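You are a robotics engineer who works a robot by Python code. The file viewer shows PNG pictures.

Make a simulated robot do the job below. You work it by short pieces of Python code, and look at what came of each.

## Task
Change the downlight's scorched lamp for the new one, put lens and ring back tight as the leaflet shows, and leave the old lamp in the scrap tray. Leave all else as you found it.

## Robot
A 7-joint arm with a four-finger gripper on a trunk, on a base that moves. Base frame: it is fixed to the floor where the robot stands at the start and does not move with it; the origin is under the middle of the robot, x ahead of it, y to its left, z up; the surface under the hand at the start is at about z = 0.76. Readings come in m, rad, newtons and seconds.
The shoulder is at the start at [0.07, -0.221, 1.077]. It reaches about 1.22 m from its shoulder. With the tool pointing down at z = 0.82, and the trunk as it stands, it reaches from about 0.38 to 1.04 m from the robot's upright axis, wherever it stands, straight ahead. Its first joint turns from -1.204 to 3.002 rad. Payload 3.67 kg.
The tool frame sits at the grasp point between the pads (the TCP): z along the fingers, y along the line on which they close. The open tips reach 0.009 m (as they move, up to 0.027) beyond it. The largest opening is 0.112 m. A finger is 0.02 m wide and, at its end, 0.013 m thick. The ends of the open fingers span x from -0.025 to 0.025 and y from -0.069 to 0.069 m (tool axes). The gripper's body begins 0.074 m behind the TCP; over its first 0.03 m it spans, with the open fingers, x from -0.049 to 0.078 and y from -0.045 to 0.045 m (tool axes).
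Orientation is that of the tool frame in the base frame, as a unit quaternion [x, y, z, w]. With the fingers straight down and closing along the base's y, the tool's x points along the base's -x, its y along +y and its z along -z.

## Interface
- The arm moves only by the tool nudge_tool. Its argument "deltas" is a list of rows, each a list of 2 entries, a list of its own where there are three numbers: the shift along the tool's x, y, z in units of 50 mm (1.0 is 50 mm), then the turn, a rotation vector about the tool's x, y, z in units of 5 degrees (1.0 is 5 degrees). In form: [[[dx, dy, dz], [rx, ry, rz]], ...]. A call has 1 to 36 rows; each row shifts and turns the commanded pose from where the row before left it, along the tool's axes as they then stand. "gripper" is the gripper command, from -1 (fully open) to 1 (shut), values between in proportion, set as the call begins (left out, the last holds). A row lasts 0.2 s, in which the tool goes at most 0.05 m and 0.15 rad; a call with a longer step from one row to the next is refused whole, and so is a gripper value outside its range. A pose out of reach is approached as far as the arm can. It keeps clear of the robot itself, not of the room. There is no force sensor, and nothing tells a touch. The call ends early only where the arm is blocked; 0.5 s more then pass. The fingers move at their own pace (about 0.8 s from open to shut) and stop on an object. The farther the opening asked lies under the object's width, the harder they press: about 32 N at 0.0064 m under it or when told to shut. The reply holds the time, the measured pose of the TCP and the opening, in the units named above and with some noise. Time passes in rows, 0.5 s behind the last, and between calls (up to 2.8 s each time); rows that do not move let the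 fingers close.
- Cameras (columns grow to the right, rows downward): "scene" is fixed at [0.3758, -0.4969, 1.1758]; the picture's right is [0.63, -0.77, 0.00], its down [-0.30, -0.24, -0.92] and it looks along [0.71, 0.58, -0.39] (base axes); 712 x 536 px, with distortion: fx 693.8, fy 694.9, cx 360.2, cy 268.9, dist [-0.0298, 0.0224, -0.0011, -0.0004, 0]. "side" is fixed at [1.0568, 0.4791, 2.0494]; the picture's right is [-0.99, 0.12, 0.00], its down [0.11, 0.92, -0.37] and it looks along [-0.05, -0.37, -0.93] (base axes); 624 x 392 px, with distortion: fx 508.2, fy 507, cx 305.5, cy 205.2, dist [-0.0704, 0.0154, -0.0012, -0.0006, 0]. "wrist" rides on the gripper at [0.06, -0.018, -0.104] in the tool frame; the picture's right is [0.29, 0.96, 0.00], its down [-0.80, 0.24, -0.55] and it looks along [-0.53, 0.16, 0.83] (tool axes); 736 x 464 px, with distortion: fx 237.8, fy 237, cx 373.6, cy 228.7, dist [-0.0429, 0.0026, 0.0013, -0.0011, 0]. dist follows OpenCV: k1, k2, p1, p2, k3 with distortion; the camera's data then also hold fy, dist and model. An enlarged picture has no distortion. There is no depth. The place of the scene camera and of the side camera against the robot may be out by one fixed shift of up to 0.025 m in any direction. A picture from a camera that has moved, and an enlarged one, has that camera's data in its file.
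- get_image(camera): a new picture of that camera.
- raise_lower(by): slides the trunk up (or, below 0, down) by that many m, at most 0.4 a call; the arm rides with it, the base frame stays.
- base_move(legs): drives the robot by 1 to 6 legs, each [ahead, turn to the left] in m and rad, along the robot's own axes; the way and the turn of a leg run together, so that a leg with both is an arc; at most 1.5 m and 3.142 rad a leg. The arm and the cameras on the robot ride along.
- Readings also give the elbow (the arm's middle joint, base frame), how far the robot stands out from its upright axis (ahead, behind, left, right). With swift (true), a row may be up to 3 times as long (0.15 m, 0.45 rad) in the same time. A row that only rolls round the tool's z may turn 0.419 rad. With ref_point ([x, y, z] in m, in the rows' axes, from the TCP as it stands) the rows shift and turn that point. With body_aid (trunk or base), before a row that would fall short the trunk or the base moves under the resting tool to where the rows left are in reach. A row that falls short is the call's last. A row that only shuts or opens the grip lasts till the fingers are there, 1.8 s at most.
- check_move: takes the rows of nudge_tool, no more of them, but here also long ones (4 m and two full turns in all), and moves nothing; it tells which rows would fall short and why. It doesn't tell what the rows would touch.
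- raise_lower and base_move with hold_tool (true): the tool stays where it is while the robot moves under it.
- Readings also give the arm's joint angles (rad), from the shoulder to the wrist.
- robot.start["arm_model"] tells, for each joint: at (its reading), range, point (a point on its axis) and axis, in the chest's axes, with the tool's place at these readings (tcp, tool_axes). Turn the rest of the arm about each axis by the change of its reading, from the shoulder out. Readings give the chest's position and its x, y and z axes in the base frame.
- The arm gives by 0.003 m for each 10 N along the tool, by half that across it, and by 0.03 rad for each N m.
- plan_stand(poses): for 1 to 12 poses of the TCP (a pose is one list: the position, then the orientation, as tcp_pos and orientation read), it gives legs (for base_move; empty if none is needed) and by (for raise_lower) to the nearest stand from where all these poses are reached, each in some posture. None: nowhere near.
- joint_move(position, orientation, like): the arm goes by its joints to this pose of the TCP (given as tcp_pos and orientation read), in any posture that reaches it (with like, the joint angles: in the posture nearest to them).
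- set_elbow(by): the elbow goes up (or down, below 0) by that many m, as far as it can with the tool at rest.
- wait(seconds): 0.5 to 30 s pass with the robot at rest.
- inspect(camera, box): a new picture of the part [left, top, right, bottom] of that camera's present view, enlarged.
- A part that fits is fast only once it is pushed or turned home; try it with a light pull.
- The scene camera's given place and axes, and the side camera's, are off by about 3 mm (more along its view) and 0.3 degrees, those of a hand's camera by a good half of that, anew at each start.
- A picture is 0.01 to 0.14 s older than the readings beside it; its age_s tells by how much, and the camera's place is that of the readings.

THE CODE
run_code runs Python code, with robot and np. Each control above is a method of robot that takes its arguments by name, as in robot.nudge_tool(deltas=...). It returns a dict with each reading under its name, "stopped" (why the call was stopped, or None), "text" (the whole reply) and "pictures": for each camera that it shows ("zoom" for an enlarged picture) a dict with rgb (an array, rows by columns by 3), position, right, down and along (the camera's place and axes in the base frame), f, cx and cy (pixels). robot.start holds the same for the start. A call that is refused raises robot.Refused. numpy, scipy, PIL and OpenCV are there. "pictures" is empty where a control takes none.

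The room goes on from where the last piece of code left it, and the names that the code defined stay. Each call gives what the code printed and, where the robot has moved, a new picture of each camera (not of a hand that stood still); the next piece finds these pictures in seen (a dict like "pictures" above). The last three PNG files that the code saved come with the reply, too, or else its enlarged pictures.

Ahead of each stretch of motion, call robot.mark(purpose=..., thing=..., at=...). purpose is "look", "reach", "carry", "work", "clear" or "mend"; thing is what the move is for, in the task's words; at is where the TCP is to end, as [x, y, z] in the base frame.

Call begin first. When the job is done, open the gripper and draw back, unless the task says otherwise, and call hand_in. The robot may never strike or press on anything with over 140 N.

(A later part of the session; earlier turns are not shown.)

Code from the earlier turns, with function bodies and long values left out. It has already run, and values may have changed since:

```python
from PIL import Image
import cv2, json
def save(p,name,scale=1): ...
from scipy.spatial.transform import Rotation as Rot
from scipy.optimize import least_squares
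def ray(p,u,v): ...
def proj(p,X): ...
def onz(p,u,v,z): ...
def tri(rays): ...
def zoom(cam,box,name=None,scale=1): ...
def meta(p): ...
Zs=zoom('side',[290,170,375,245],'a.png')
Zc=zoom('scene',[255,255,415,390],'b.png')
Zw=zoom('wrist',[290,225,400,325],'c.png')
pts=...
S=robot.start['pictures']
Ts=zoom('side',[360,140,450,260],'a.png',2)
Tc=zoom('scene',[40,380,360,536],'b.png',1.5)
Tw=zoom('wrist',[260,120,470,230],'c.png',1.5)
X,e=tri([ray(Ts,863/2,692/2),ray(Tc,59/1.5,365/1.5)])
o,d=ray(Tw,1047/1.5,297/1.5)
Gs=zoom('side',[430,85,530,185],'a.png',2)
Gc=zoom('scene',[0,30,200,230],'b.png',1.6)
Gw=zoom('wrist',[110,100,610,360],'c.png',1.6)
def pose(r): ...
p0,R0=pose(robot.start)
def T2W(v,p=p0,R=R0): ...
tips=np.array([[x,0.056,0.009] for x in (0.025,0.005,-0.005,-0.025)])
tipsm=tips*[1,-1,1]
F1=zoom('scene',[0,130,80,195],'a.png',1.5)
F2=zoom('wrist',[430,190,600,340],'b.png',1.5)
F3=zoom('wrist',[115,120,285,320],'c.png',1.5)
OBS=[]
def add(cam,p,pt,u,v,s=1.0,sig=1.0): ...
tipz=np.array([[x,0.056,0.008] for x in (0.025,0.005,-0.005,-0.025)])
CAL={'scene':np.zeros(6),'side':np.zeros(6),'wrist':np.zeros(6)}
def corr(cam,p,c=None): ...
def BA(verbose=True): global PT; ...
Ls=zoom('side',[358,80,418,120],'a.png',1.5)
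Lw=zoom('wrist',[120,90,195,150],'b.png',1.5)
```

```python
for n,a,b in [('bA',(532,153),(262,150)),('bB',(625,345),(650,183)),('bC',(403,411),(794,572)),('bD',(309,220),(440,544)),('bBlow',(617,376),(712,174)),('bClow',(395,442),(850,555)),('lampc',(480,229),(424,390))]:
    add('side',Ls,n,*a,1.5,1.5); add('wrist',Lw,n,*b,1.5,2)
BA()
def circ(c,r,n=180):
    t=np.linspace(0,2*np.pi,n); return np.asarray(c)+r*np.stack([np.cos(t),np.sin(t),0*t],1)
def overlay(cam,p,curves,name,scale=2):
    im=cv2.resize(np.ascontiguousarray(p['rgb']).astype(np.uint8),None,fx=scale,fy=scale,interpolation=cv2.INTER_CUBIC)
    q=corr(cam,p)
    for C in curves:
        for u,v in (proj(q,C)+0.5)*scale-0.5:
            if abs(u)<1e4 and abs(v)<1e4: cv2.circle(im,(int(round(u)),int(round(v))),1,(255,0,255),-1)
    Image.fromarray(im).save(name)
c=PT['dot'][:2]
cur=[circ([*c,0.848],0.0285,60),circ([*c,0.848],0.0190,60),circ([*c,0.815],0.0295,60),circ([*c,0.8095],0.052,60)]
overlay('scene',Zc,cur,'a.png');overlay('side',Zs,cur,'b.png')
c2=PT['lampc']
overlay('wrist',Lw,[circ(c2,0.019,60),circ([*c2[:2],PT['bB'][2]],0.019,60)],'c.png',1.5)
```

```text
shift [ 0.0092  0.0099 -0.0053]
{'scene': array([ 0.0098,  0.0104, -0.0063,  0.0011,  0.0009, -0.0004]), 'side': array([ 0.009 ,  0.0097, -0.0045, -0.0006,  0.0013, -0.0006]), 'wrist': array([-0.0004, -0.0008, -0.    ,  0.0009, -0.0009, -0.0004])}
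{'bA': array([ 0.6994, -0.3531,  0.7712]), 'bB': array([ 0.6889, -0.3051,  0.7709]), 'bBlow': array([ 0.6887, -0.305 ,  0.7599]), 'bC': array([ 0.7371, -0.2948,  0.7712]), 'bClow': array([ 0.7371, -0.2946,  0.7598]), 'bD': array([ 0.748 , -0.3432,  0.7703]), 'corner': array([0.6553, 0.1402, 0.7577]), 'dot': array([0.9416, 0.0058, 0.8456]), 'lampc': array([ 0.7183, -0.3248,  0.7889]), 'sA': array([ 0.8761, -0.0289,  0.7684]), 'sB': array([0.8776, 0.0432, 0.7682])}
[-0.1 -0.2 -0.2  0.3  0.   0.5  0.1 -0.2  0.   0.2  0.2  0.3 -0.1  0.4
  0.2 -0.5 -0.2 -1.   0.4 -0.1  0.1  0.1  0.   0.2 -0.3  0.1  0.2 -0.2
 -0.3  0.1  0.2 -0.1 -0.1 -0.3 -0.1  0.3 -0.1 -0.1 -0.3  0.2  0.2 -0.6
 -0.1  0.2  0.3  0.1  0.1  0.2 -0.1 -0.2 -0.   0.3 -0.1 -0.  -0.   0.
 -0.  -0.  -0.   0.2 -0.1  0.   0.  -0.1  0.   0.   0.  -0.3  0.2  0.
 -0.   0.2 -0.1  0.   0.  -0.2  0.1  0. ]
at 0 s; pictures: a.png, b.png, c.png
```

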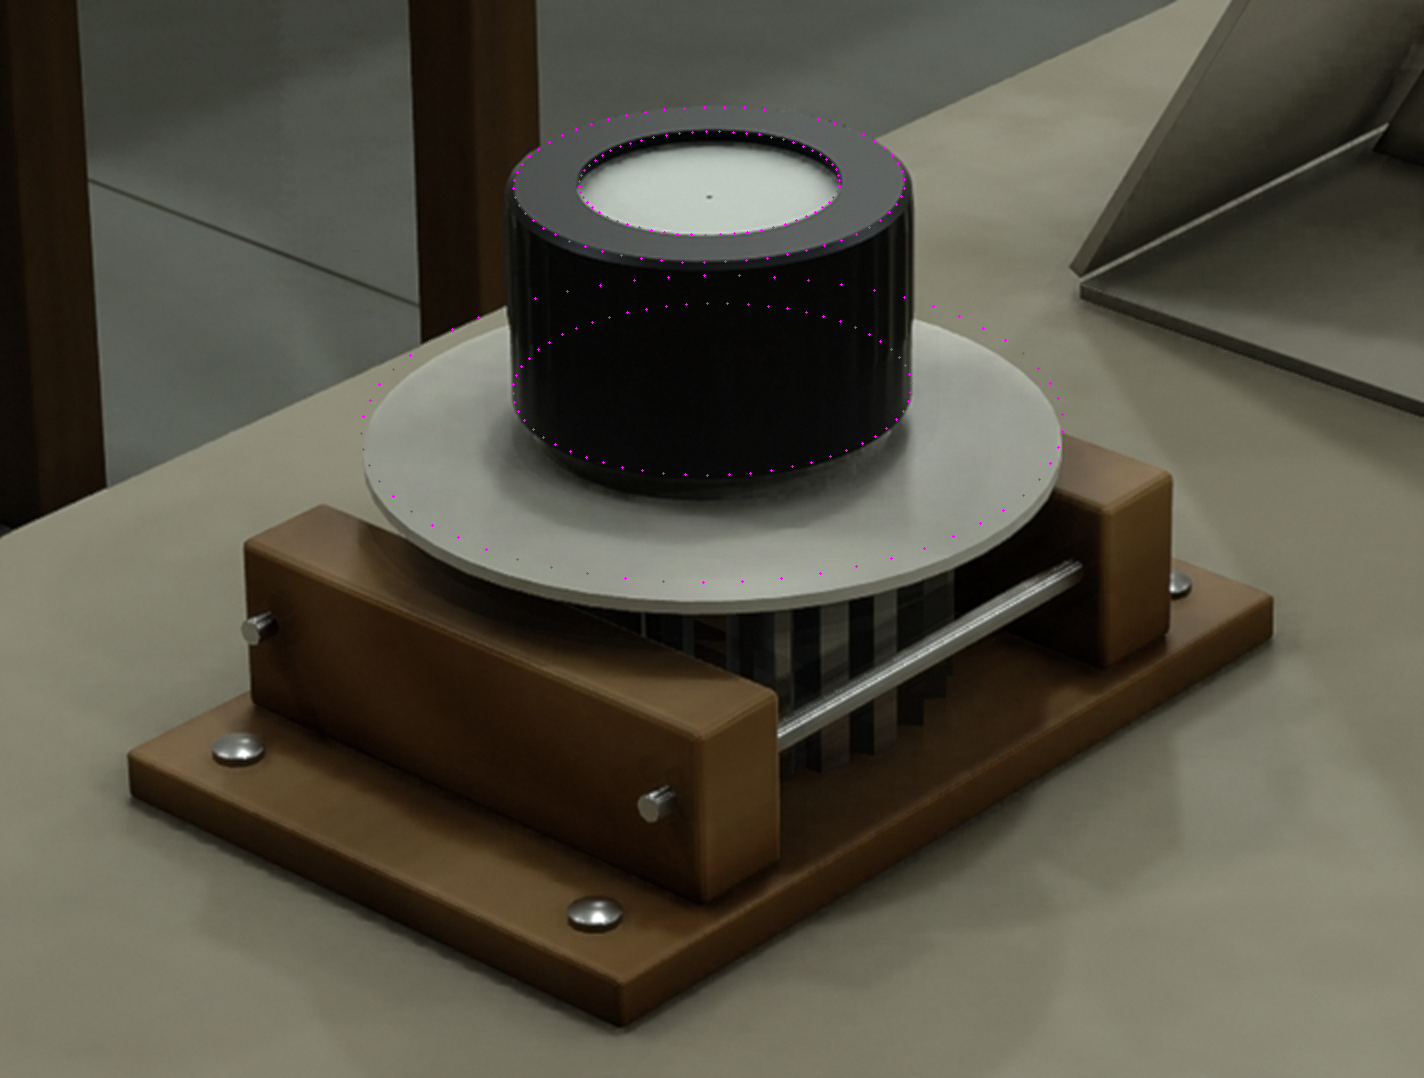

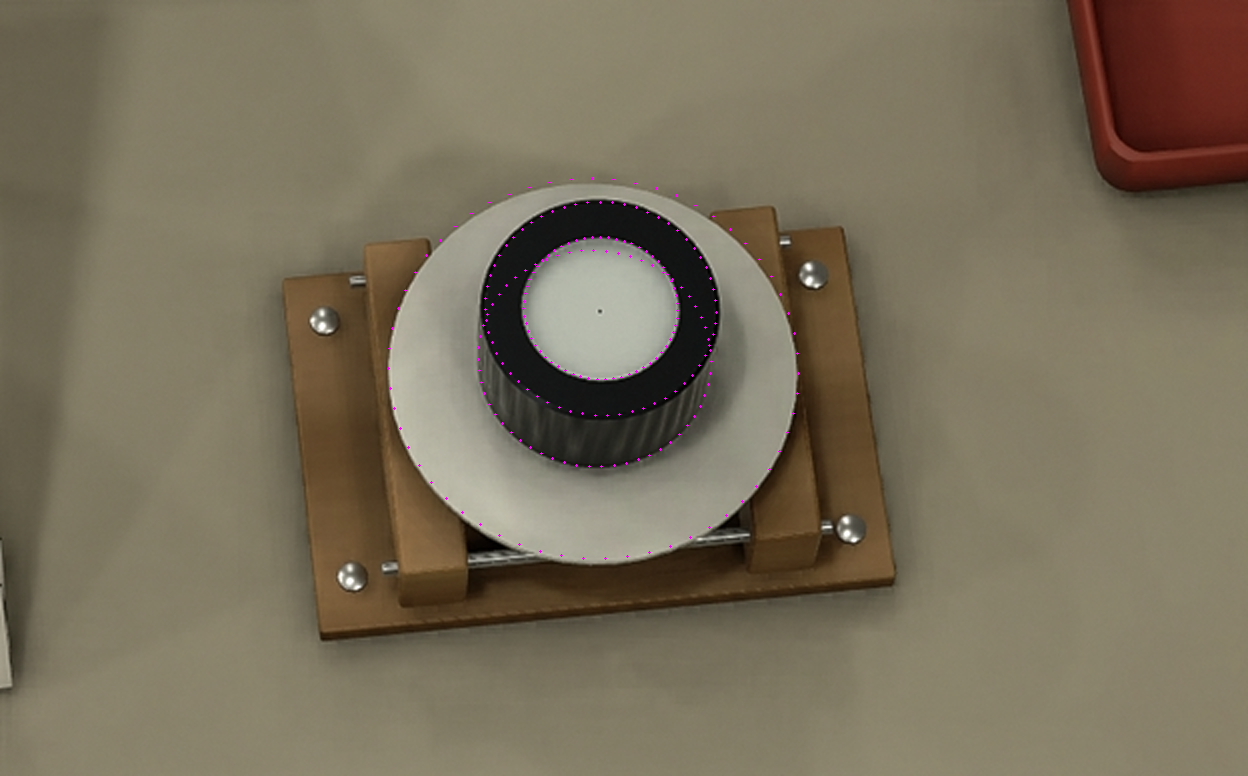

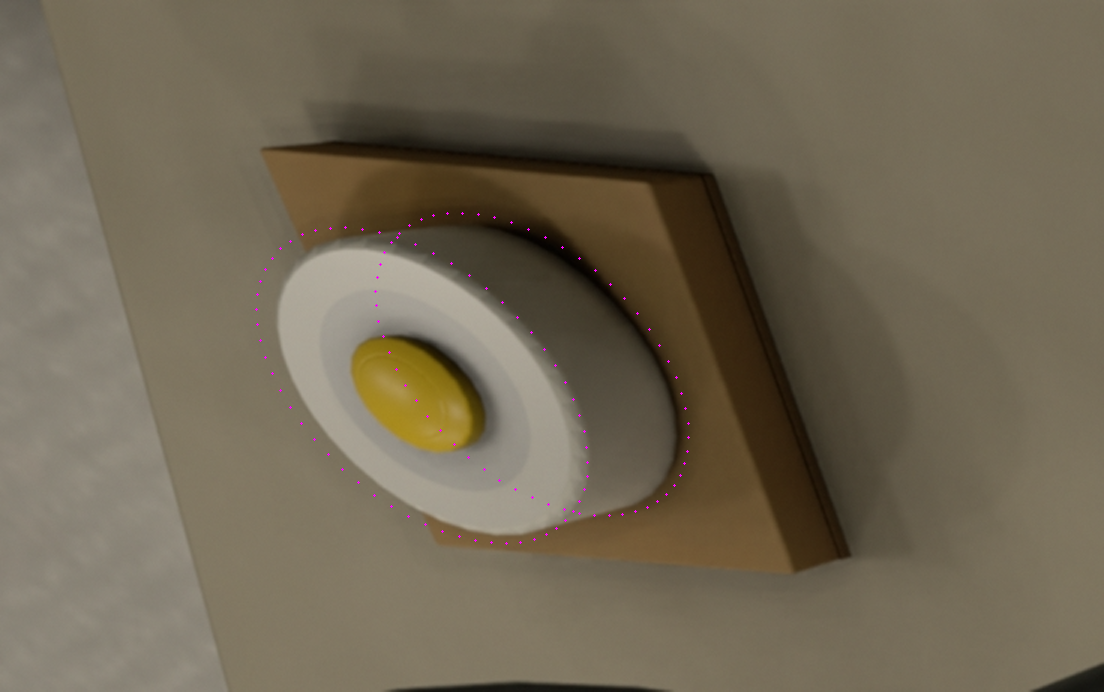

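```python
def W2T(X,p=p0,R=R0): return R.inv().apply(X-p)
kn,e=tri([ray(corr('wrist',F3),420/1.5,140/1.5),ray(corr('scene',Gc),398/1.6,500/1.6)]);print('knuckle',W2T(kn),e)
bp,e=tri([ray(corr('wrist',F3),728/1.5,592/1.5),ray(corr('scene',Gc),205/1.6,210/1.6)]);print('pivot',W2T(bp),e)
v=W2T(kn)-W2T(bp); L=np.hypot(v[1],v[2]); print(L,v)
sc=corr('scene',S['scene']); sd=corr('side',S['side'])
for n,a,b in [('bookrack foot',(381,290),(273,237)),('bookrack top',(486,116),(262,139)),('downl foot',(484,366),(297,159)),('downl top',(650,163),(294,57))]:
    print(n,*tri([ray(sc,*a),ray(sd,*b)]))
tsd=corr('side',Ts)
for uv in [(432,110),(672,90),(710,268),(458,292)]: print('tray',onz(tsd,uv[0]/2,uv[1]/2,0.783))
print(*tri([ray(tsd,452/2,286/2),ray(corr('scene',Tc),797/1.5,318/1.5)]))
for uv in [(343,149),(318,104),(365,101),(368,130),(320,133)]: print('wood',onz(sd,*uv,0.77))
```

```text
knuckle [ 0.0259 -0.0692 -0.0402] [0.00038623945533405765, 0.0003862394553338526]
pivot [ 0.0264 -0.0283 -0.0781] [0.00018492431548151019, 0.00018492431548147972]
0.05564960121186387 [-0.0005 -0.0408  0.0378]
bookrack foot [1.0989 0.0585 0.7618] [0.0008061082182968547, 0.000806108218296973]
bookrack top [ 1.0944 -0.0921  1.0245] [0.0013942647599008888, 0.0013942647599008238]
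downl foot [ 1.008  -0.1624  0.7626] [0.0009429015905265985, 0.0009429015905264687]
downl top [ 0.9951 -0.3111  1.0245] [0.00016232751137496693, 0.00016232751137490716]
tray [ 0.7914 -0.1334  0.783 ]
tray [ 0.6861 -0.1305  0.783 ]
tray [ 0.687 -0.045  0.783]
tray [ 0.7953 -0.0469  0.783 ]
[ 0.7956 -0.0485  0.7827] [0.0022644052566656173, 0.002264405256665429]
wood [ 0.8759 -0.1754  0.77  ]
wood [ 0.9266 -0.3326  0.77  ]
wood [ 0.7872 -0.3266  0.77  ]
wood [ 0.795  -0.2281  0.77  ]
wood [ 0.9337 -0.2347  0.77  ]
at 0 s; pictures: none, as the robot has not moved
```

```python
ps=[]
for i in range(6):
    r=robot.get_image(camera='wrist'); ps.append(r['pictures']['wrist']['position'])
print(np.array(ps), r.keys(), r['text'])
def ext(w): return 0.009+np.sqrt(0.0557**2-(w/2-0.0153)**2)-0.038
def G(w): return float(np.clip(1-2*w/0.112,-1,1))
RD=Rot.from_quat([0,1,0,0])
def Ryaw(psi): return Rot.from_rotvec([0,0,psi])*RD
CMD={'p':np.array([0.636,-0.0148,1.033]),'psi':0.0}
def rows_for(states,start=None):
    p,psi=(CMD['p'],CMD['psi']) if start is None else start
    rows=[]
    for q,ps in states:
        d=Ryaw(psi).inv().apply(np.asarray(q)-p)
        rows.append([[float(x) for x in d/0.05],[0.0,0.0,float(-(ps-psi)/np.radians(5))]])
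        p,psi=np.asarray(q,float),ps
    return rows
def path(way,v=0.04,w=0.14,ease=True,blend=0.0):
    """way: list of (p,psi); smooth states with step limits"""
    P=[np.r_[CMD['p'],CMD['psi']]]+[np.r_[a,b] for a,b in way]
    D=[P[0][None]]
    for a,b in zip(P[:-1],P[1:]):
        n=max(2,int(400*max(np.linalg.norm(b[:3]-a[:3])/0.2,abs(b[3]-a[3])/0.7)))
        D.append(np.linspace(a,b,n)[1:])
    D=np.vstack(D)
    k=int(blend/0.0005)
    if k>1:
        Dp=np.vstack([2*D[0]-D[1:k+1][::-1],D,2*D[-1]-D[-k-1:-1][::-1]]); ker=np.ones(2*k+1)/(2*k+1)
        D=np.stack([np.convolve(Dp[:,i],ker,'valid') for i in range(4)],1)
    ds=np.maximum(np.linalg.norm(np.diff(D[:,:3],axis=0),axis=1)/v,np.abs(np.diff(D[:,3]))/w)
    s=np.r_[0,np.cumsum(ds)]
    n=max(1,int(np.ceil(s[-1]+(1.6 if ease and s[-1]>1 else 0)-1e-9)))
    wts=np.ones(n)
    if ease and n>=5: wts[[0,-1]]=0.42; wts[[1,-2]]=0.8
    elif ease and n>=3: wts[[0,-1]]=0.6
    t=np.cumsum(wts)/wts.sum()*s[-1]
    Q=np.stack([np.interp(t,s,D[:,i]) for i in range(4)],1); Q[-1]=P[-1]
    return [(q[:3],q[3]) for q in Q]
def yaw_of(r,near):
    M=(Rot.from_quat(r['orientation'])*RD.inv()).as_matrix(); a=np.arctan2(M[1,0]-M[0,1],M[0,0]+M[1,1])
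    return near+(a-near+np.pi)%(2*np.pi)-np.pi, M[:2,2]
LOG=[]
def run(states,g=None,pre=0,post=0,quiet=False):
    global last
    states=[(CMD['p'].copy(),CMD['psi'])]*pre+list(states); states=states+[states[-1]]*post
    while states:
        ch,states=states[:36],states[36:]
        kw={} if g is None else {'gripper':g}
        last=robot.nudge_tool(deltas=rows_for(ch),**kw)
        CMD['p'],CMD['psi']=np.array(ch[-1][0],float),ch[-1][1]
        y,tilt=yaw_of(last,CMD['psi']); LOG.append((CMD['p'].copy(),CMD['psi'],np.array(last['tcp_pos']),y,last['width']))
        if not quiet or last['stopped']: print('t',last['clock'],'cmd',CMD['p'],round(CMD['psi'],3),'err mm',np.round((np.array(last['tcp_pos'])-CMD['p'])*1000,1),'yaw err',round(y-CMD['psi'],4),'tilt',tilt,'w',last['width'],'j',last['joint angles'],'stopped',last['stopped'])
        if last['stopped']: print(last['text']); break
    return last
AX=PT['dot'][:2].copy()
st=path([([*AX,0.895],-2.35)]); print(len(st))
print(robot.check_move(deltas=rows_for(st+[([*AX,0.846],-2.35)]))['text'])
for e in (-2.5,-2.7,-2.9):
    print(e,robot.check_move(deltas=rows_for(st+[([*AX,0.846],-2.35),([*AX,0.846],e)]))['text'])
```

```text
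[[ 0.5754 -0.0318  1.1376]
 [ 0.5754 -0.0318  1.1376]
 [ 0.5754 -0.0318  1.1376]
 [ 0.5754 -0.0318  1.1376]
 [ 0.5754 -0.0318  1.1376]
 [ 0.5754 -0.0318  1.1376]] dict_keys(['stopped', 'text', 'taken', 'pictures']) taken
19
every row is in reach
-2.5 every row is in reach
-2.7 every row is in reach
-2.9 every row is in reach
at 0 s; pictures: scene, wrist, side
```

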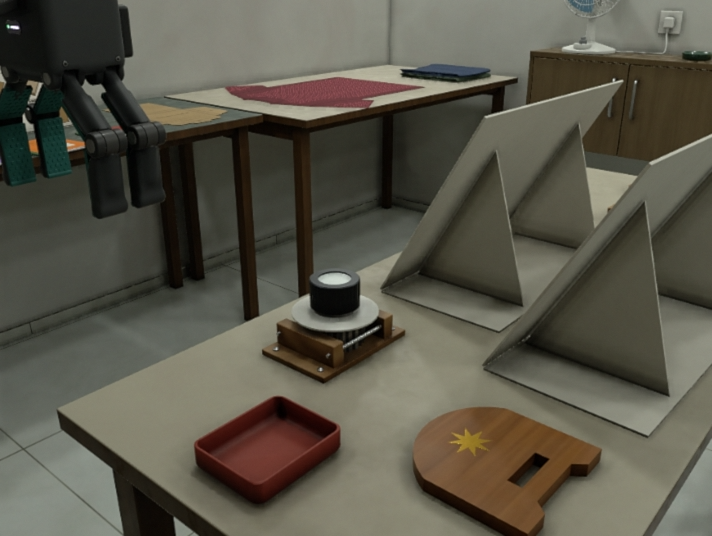

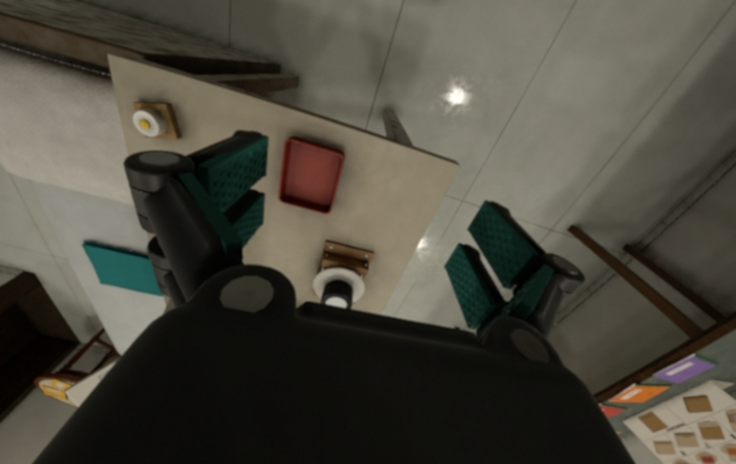

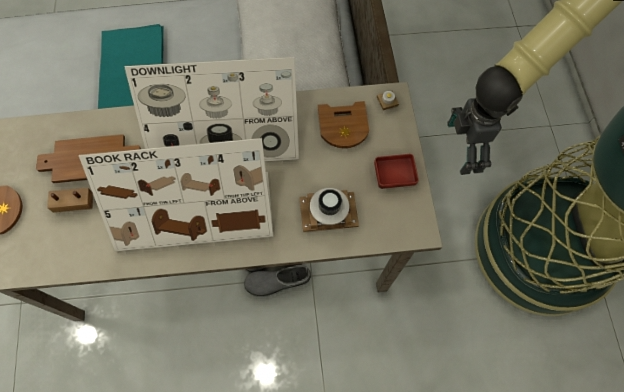

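```python
RBOX=[285,255,385,335]
REF=zoom('scene',RBOX); REFs=zoom('side',[300,180,360,232])
save(REF,'ref_scene.png'); 
robot.mark(purpose='reach',thing='ring',at=[*map(float,AX),0.846])
r=run(path([([*AX,0.89],-2.5)]),g=G(0.08))
print(r['text'])
W1=zoom('wrist',[260,130,500,330],'a.png',1.5)
C1=zoom('scene',[255,190,415,345],'b.png',1.5)
```

```text
t 4.7 cmd [0.9416 0.0058 0.89  ] -2.5 err mm [-0.6 -1.5 -0.7] yaw err -0.0025 tilt [ 0.0051 -0.0025] w 0.0803 j [2.133, -0.274, 0.03, 1.054, 0.14, -1.068, 2.684] stopped None
clock: 4.7
tcp_pos: [0.941, 0.0043, 0.8893]
orientation: [0.949, 0.314, -0.002, -0.002]
width: 0.0803
joint angles: [2.133, -0.274, 0.03, 1.054, 0.14, -1.068, 2.684]
elbow: [0.5135, -0.0807, 1.3107]
joints allow a turn about the tool's z of: [0.349, -6.283]
trunk travel left (down, up): [-0.525, 0.315]
robot x, y, heading: [0.0013, 0.0035, -0.004]
stands out: [1.001, 0.28, 0.3, 0.304]
chest position: [0.0003, -0.0006, 1.0754]
chest axes: [[1.0, 0.0, -0.0001], [0.0, 1.0, 0.0002], [0.0001, -0.0002, 1.0]]
at 5 s; pictures: scene, wrist, side, ref_scene.png, a.png, b.png
```

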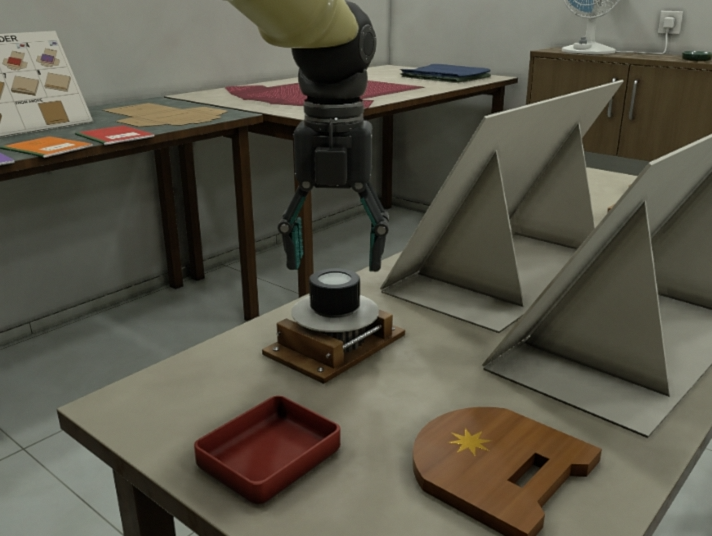

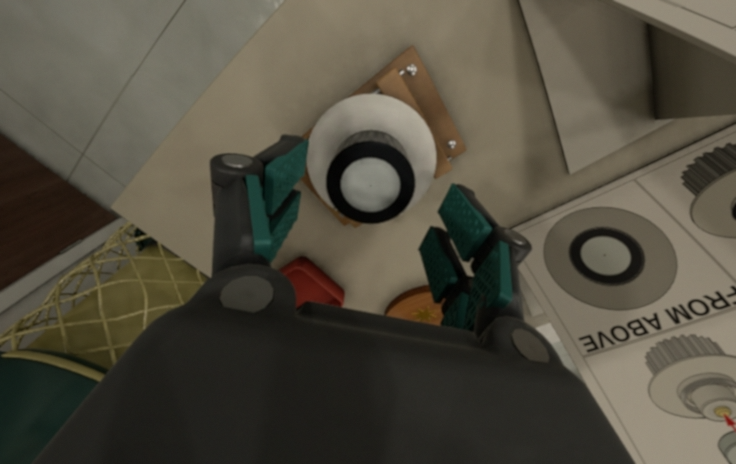

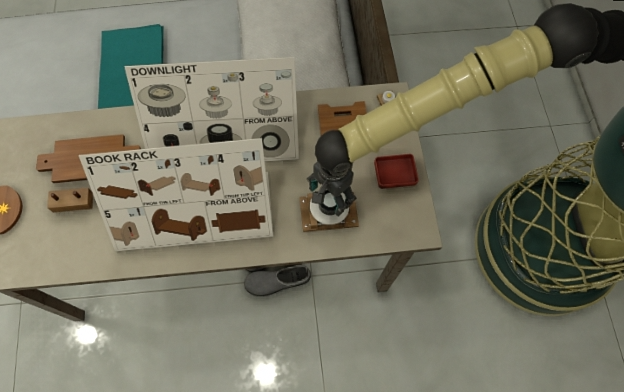

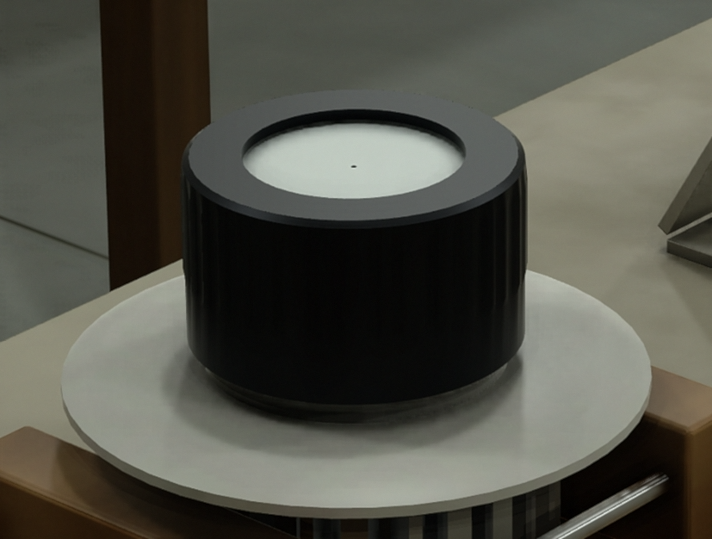

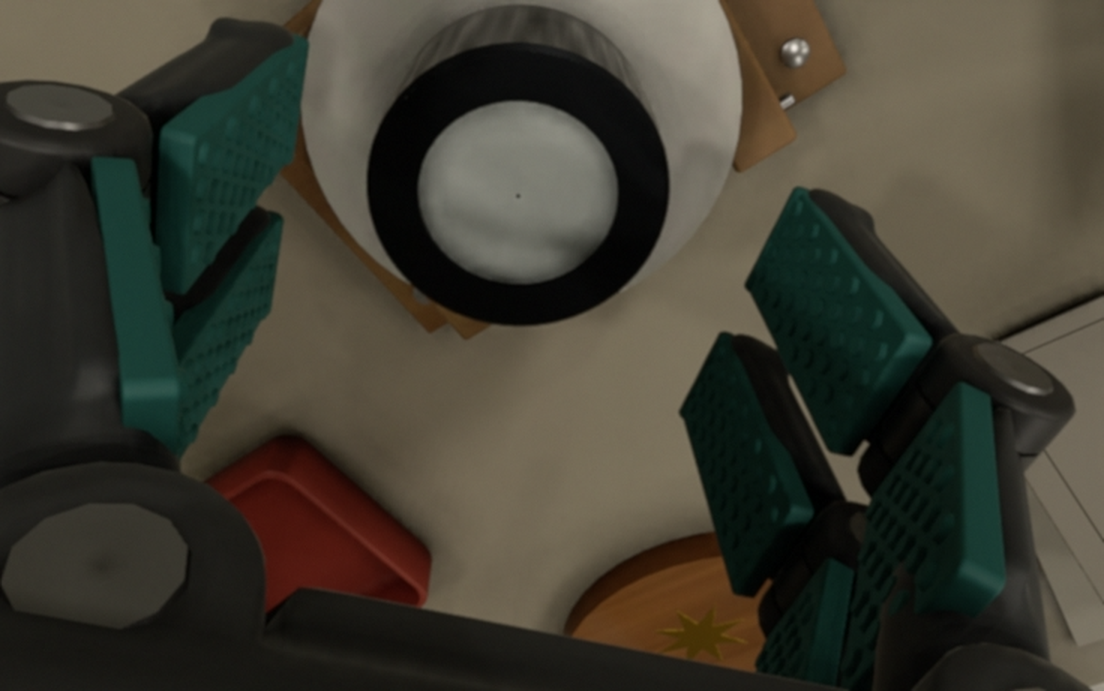

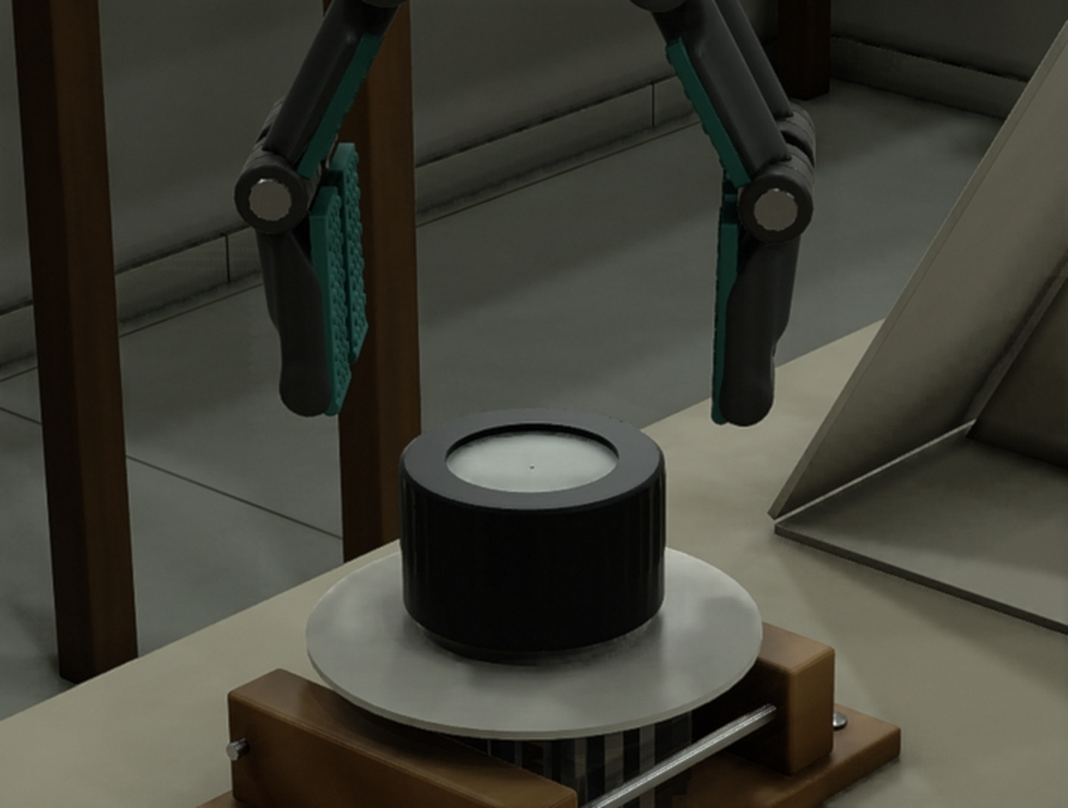

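```python
w=corr('wrist',W1)
print(meta(W1))
print('dot from wrist',onz(w,518/1.5,196/1.5,PT['dot'][2]),PT['dot'])
p1,R1=pose(last)
# TCP as derived from the camera's data
m0=S['wrist']; 
def camR(m):
    M=np.stack([m['right'],m['down'],m['along']],1);U,_,Vt=np.linalg.svd(M);return U@Vt
for m,(p,R) in [(S['wrist'],(p0,R0)),(W1,(p1,R1))]:
    print(R.inv().apply(m['position']-p), R.inv().as_matrix()@camR(m))
kn=np.array([[0.0262,-(0.04+0.013),-0.0781+np.sqrt(0.0557**2-(0.04-0.0153)**2)]]); kn=np.vstack([kn,kn*[1,-1,1]])
print('knuckles pred',proj(corr('scene',C1),T2W(kn,p1,R1))*1.5,'obs (270,199),(776,209)')
zoom('wrist',[520,90,736,464],'a.png',1.5)
W1b=zoom('wrist',[300,30,480,170],'b.png',1.5)
```

```text
{'position': array([0.9795, 0.0537, 0.9923]), 'right': array([ 0.8029, -0.5959, -0.0047]), 'down': array([-0.4935, -0.6693,  0.5554]), 'along': array([-0.3342, -0.4437, -0.8315]), 'f': 534.5, 'cx': 352.3, 'cy': 227.8, 'age_s': 0.045}
dot from wrist [0.9395 0.0054 0.8456] [0.9416 0.0058 0.8456]
[ 0.0612 -0.0166 -0.1047] [[ 0.2894 -0.7967 -0.5306]
 [ 0.9572  0.2402  0.1614]
 [-0.0012 -0.5546  0.8321]]
[ 0.0601 -0.0172 -0.1031] [[ 0.2891 -0.7967 -0.5308]
 [ 0.9573  0.2401  0.161 ]
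 [-0.0009 -0.5546  0.8321]]
knuckles pred [[303.4165 121.8124]
 [779.0736 131.2811]] obs (270,199),(776,209)
at 5 s; pictures: a.png, b.png
```

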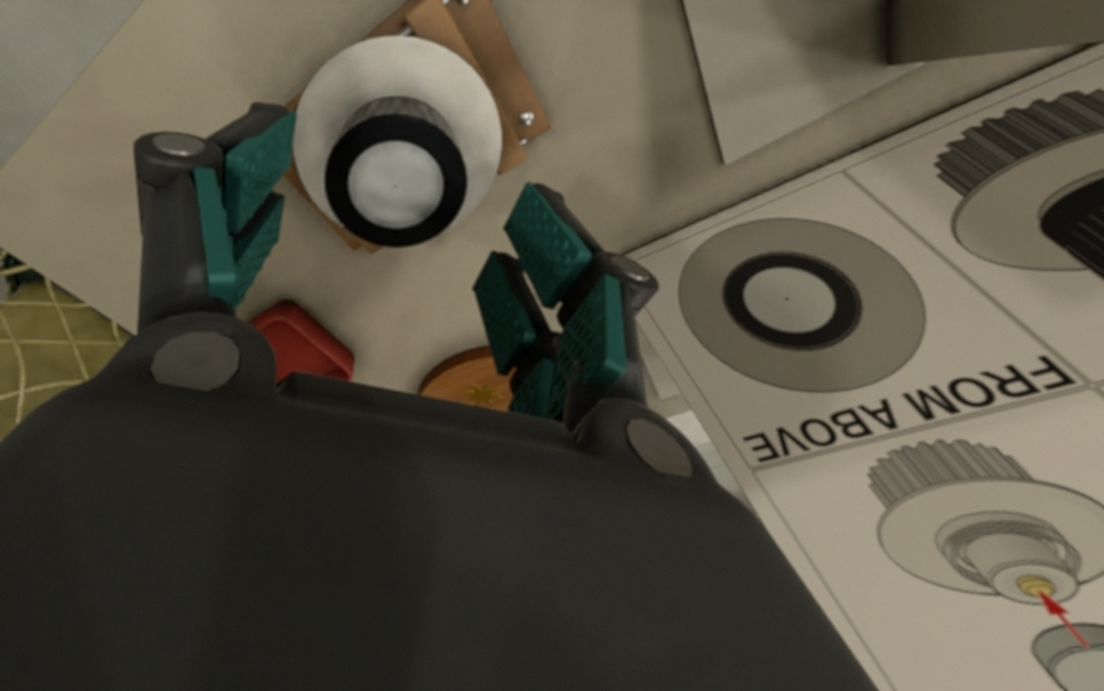

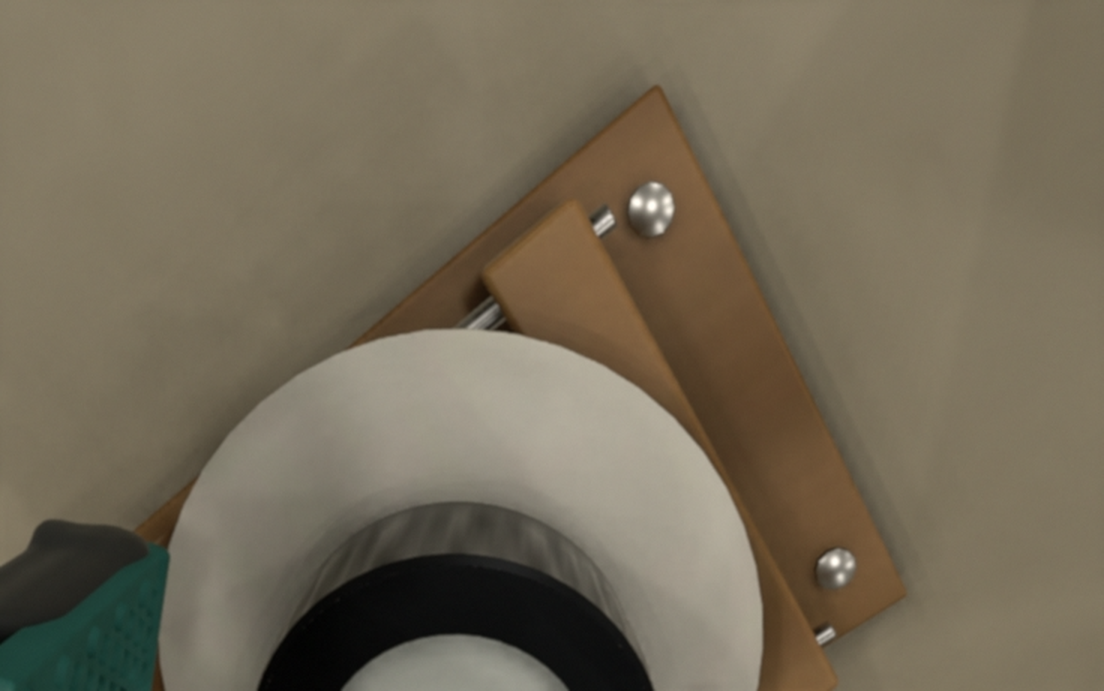

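```python
MOUNT=np.array([0.0602,-0.0178,-0.104]); RM=R0.inv().as_matrix()@camR(S['wrist'])
def tcp_cam(m):
    R=Rot.from_matrix(camR(m)@RM.T); return m['position']-R.apply(MOUNT),R
pc,Rc=tcp_cam(W1); print(pc,pc-CMD['p'],tcp_cam(S['wrist'])[0])
kn2=kn*[-1,1,1]
print('knuckles pred',proj(corr('scene',C1),T2W(kn2,pc,Rc))*1.5,'obs (270,199),(776,209)')
add('wrist',W1,'dot',518,196,1.5,0.7)
add('wrist',W1b,'sC',652,209,1.5,1.5); add('side',Zs,'sC',176.3,288.3,1,0.7)
add('wrist',W1b,'sD',836,569,1.5,1.5); add('side',Zs,'sD',162.2,160.2,1,0.7); add('scene',Zc,'sD',588,292,1,1.5)
BA()
print('knuckles pred',proj(corr('scene',C1),T2W(kn2,pc,Rc))*1.5,'obs (270,199),(776,209)')
```

```text
[0.9412 0.0038 0.8884] [-0.0004 -0.002  -0.0016] [ 0.6356 -0.014   1.0336]
knuckles pred [[271.5879 203.4427]
 [777.3899 214.1599]] obs (270,199),(776,209)
shift [ 0.0098  0.0092 -0.0073]
{'scene': array([ 0.0113,  0.0107, -0.0075,  0.0015, -0.0014,  0.0013]), 'side': array([ 0.0088,  0.008 , -0.0075, -0.0004,  0.0027,  0.0001]), 'wrist': array([-0.0004, -0.0006, -0.0002,  0.0027, -0.0003,  0.    ])}
{'bA': array([ 0.6981, -0.3515,  0.773 ]), 'bB': array([ 0.6877, -0.3038,  0.7727]), 'bBlow': array([ 0.6875, -0.3036,  0.7617]), 'bC': array([ 0.7357, -0.2936,  0.7728]), 'bClow': array([ 0.7357, -0.2934,  0.7614]), 'bD': array([ 0.7465, -0.3418,  0.7719]), 'corner': array([0.6545, 0.1399, 0.7588]), 'dot': array([0.9398, 0.0057, 0.8461]), 'lampc': array([ 0.717 , -0.3234,  0.7905]), 'sA': array([ 0.8744, -0.0289,  0.7693]), 'sB': array([0.876 , 0.043 , 0.7691]), 'sC': array([1.0052, 0.0398, 0.7681]), 'sD': array([ 1.0039, -0.0319,  0.7688])}
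[ 0.2  0.   0.2  0.2  0.   0.3  0.2 -0.1  0.1  0.1  0.2  0.2  0.3  0.5
  0.5 -0.5 -0.  -1.   0.4 -0.2  0.   0.2  0.   0.3 -0.5  0.1  0.1 -0.2
 -0.3  0.1  0.2 -0.2 -0.3 -0.2 -0.3  0.3 -0.3 -0.1 -0.4  0.3  0.3 -0.4
 -0.   0.3  0.3  0.2  0.1  0.3 -0.9 -0.2 -0.1  0.3 -0.2 -0.   0.  -0.
  0.   0.  -0.   0.2 -0.1  0.  -0.   0.1 -0.1 -0.   0.  -0.3  0.2  0.
 -0.   0.2 -0.1  0.   0.  -0.1  0.1  0.  -0.1 -0.  -0.1  0.  -0.1 -0.
  0.7 -0.1 -0.4 -0.6 -1.5  0.5]
knuckles pred [[275.5747 202.6025]
 [782.3999 212.3833]] obs (270,199),(776,209)
at 5 s; pictures: none, as the robot has not moved
```

```python
CMD['p']=CMD['p']+[-0.0004,-0.0015,-0.001]
AX=np.array([0.9400,0.0057])
r=run(path([([*AX,0.8465],-2.75)],v=0.015))
r=robot.nudge_tool(deltas=[[[0,0,0],[0,0,0]]],gripper=1); last=r
print(r['text'])
def look(tag='',wbox=(260,110,500,330),sbox=RBOX,s=1.5):
    global W,C
    W=zoom('wrist',wbox,'a.png',s); C=zoom('scene',sbox,'b.png',s)
    pc,Rc=tcp_cam(W); M=(Rc*RD.inv()).as_matrix(); a=np.arctan2(M[1,0]-M[0,1],M[0,0]+M[1,1]); a=(a-CMD['psi']+np.pi)%(2*np.pi)-np.pi
    print(tag,'tcp(cam)',pc,'err mm',np.round((pc-CMD['p'])*1e3,2),'yaw err',round(a,4),'tilt',M[:2,2]); return pc,Rc
look()
```

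```text
t 6.2 cmd [0.94   0.0057 0.8465] -2.75 err mm [0.  0.7 0.4] yaw err -0.0031 tilt [-0.0008 -0.0063] w 0.0803 j [2.089, -0.307, -0.026, 1.063, 0.211, -1.016, 2.896] stopped None
clock: 7.2
tcp_pos: [0.9409, 0.0052, 0.8483]
orientation: [0.981, 0.193, 0.0, -0.001]
width: 0.0583
joint angles: [2.089, -0.309, -0.028, 1.061, 0.209, -1.021, 2.897]
elbow: [0.5202, -0.0638, 1.2911]
joints allow a turn about the tool's z of: [0.175, -6.283]
trunk travel left (down, up): [-0.525, 0.315]
robot x, y, heading: [0.0013, 0.0035, -0.004]
stands out: [1.015, 0.28, 0.3, 0.306]
chest position: [0.0003, -0.0007, 1.0754]
chest axes: [[1.0, -0.0001, -0.0001], [0.0001, 1.0, 0.0003], [0.0001, -0.0003, 1.0]]
 tcp(cam) [0.9409 0.0058 0.8479] err mm [0.94 0.05 1.41] yaw err -0.0039 tilt [-0.0004 -0.0018]
at 7 s; pictures: scene, wrist, side, a.png, b.png
```

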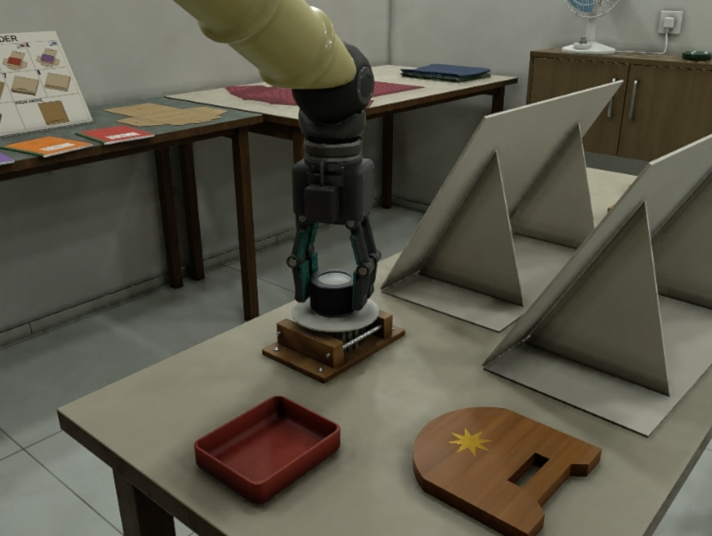

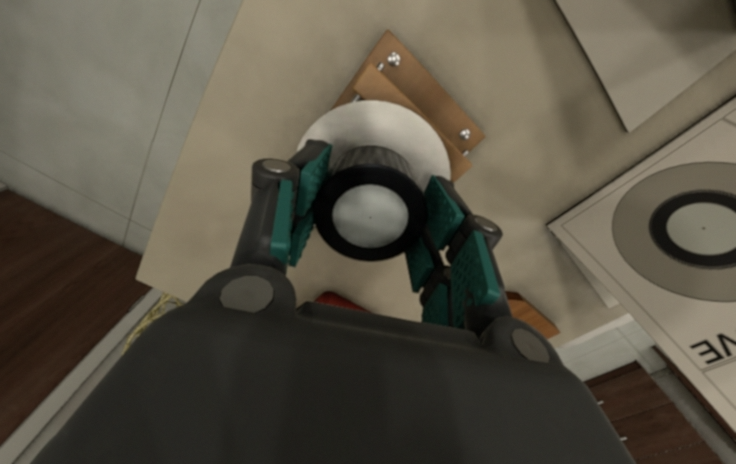

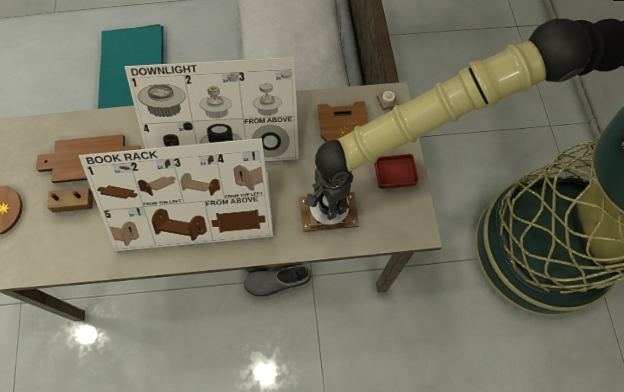

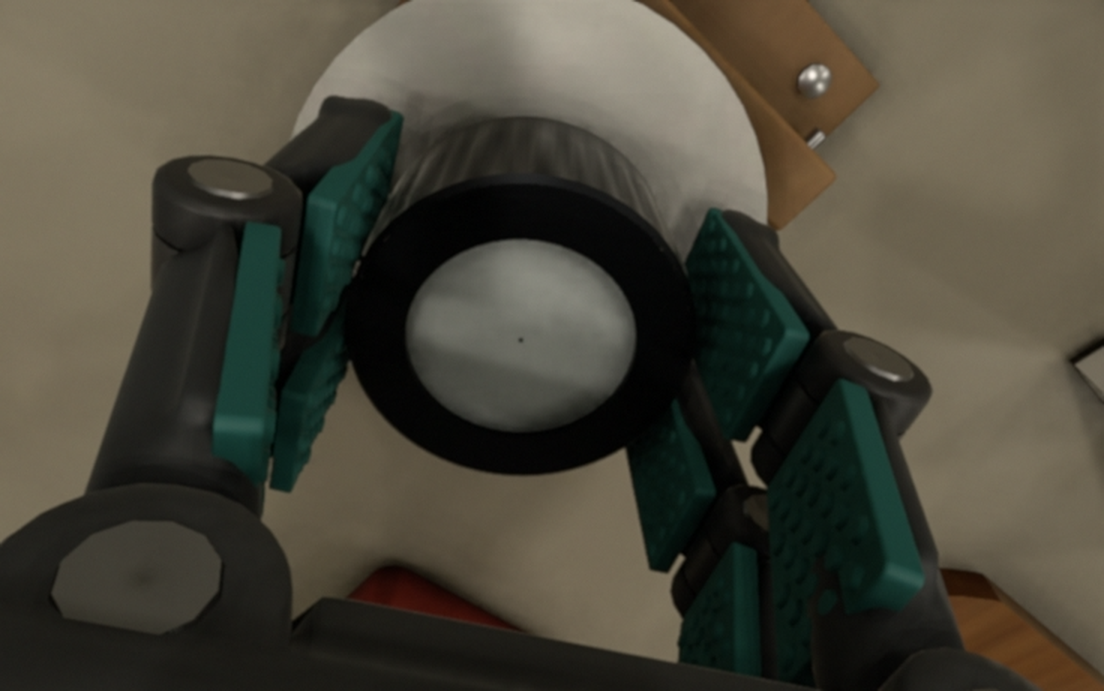

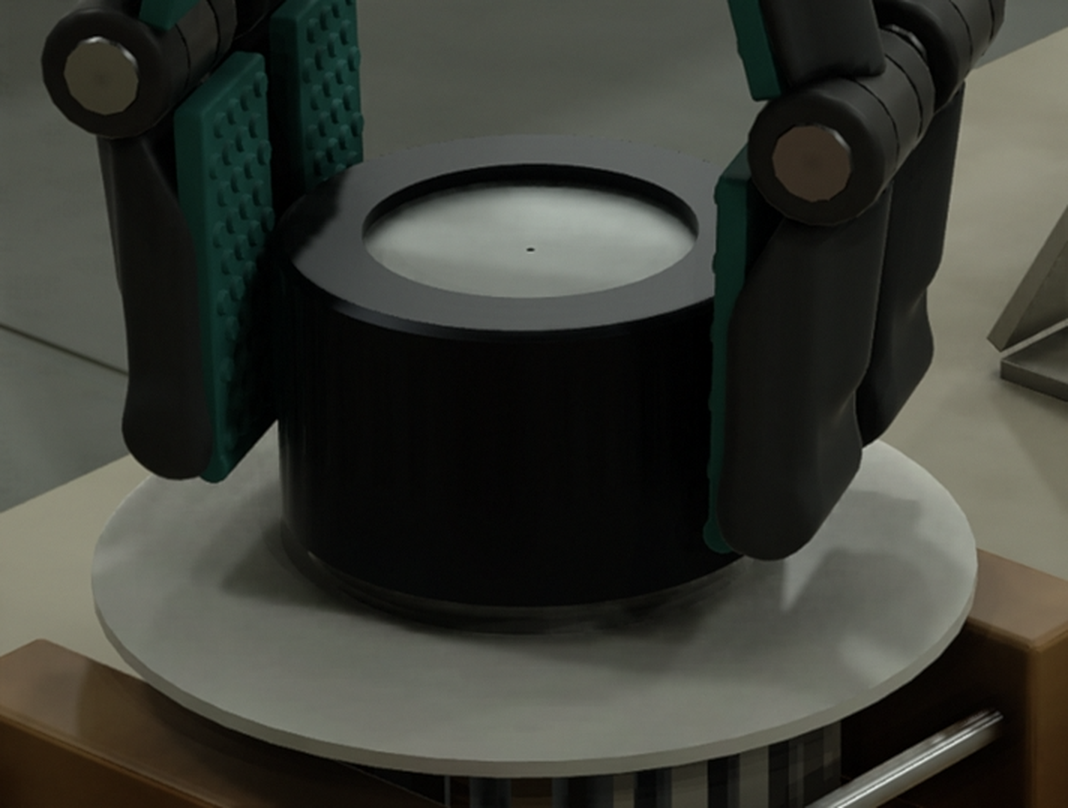

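```python
def ring_edge(C):
    g=np.asarray(C['rgb'],float).mean(2)[:,343:364].mean(1); g=np.convolve(g,[.25,.5,.25],'same')
    d=np.diff(g); i=np.argmin(d[20:330])+20   # bright lens -> ring's near inner edge
    y=(np.arange(i-2,i+3)+0.5)@d[i-2:i+3]/d[i-2:i+3].sum()
    return y
def rise(C):
    q=corr('scene',C); n=(q['position'][:2]-AX); n/=np.linalg.norm(n)
    f=lambda z: proj(q,[*(AX+0.019*n),z])[0,1]
    return (ring_edge(C)-ring_edge(REF))/((f(0.849)-f(0.848))/0.001)
print(ring_edge(REF),ring_edge(C),rise(C))
robot.mark(purpose='work',thing='ring (unscrew)',at=[*map(float,AX),0.851])
AX=np.array([0.9404,0.0057])
r=run(path([([*AX,0.849],0.65)],w=0.145))
look(); print('ring rise mm',rise(C)*1e3)
```

```text
198.03405973191192 108.87332398972202 0.016420924813430673
t 12.7 cmd [0.9404 0.0057 0.849 ] 0.65 err mm [-1.7  0.2  1.5] yaw err -0.0027 tilt [0.0013 0.0025] w 0.0583 j [1.995, 0.023, 0.595, 1.063, -0.625, -1.098, -0.079] stopped None
 tcp(cam) [0.9417 0.005  0.8492] err mm [ 1.25 -0.69  0.17] yaw err -0.0037 tilt [-0.0011  0.0034]
ring rise mm 17.167719808630036
at 13 s; pictures: scene, wrist, side, a.png, b.png
```

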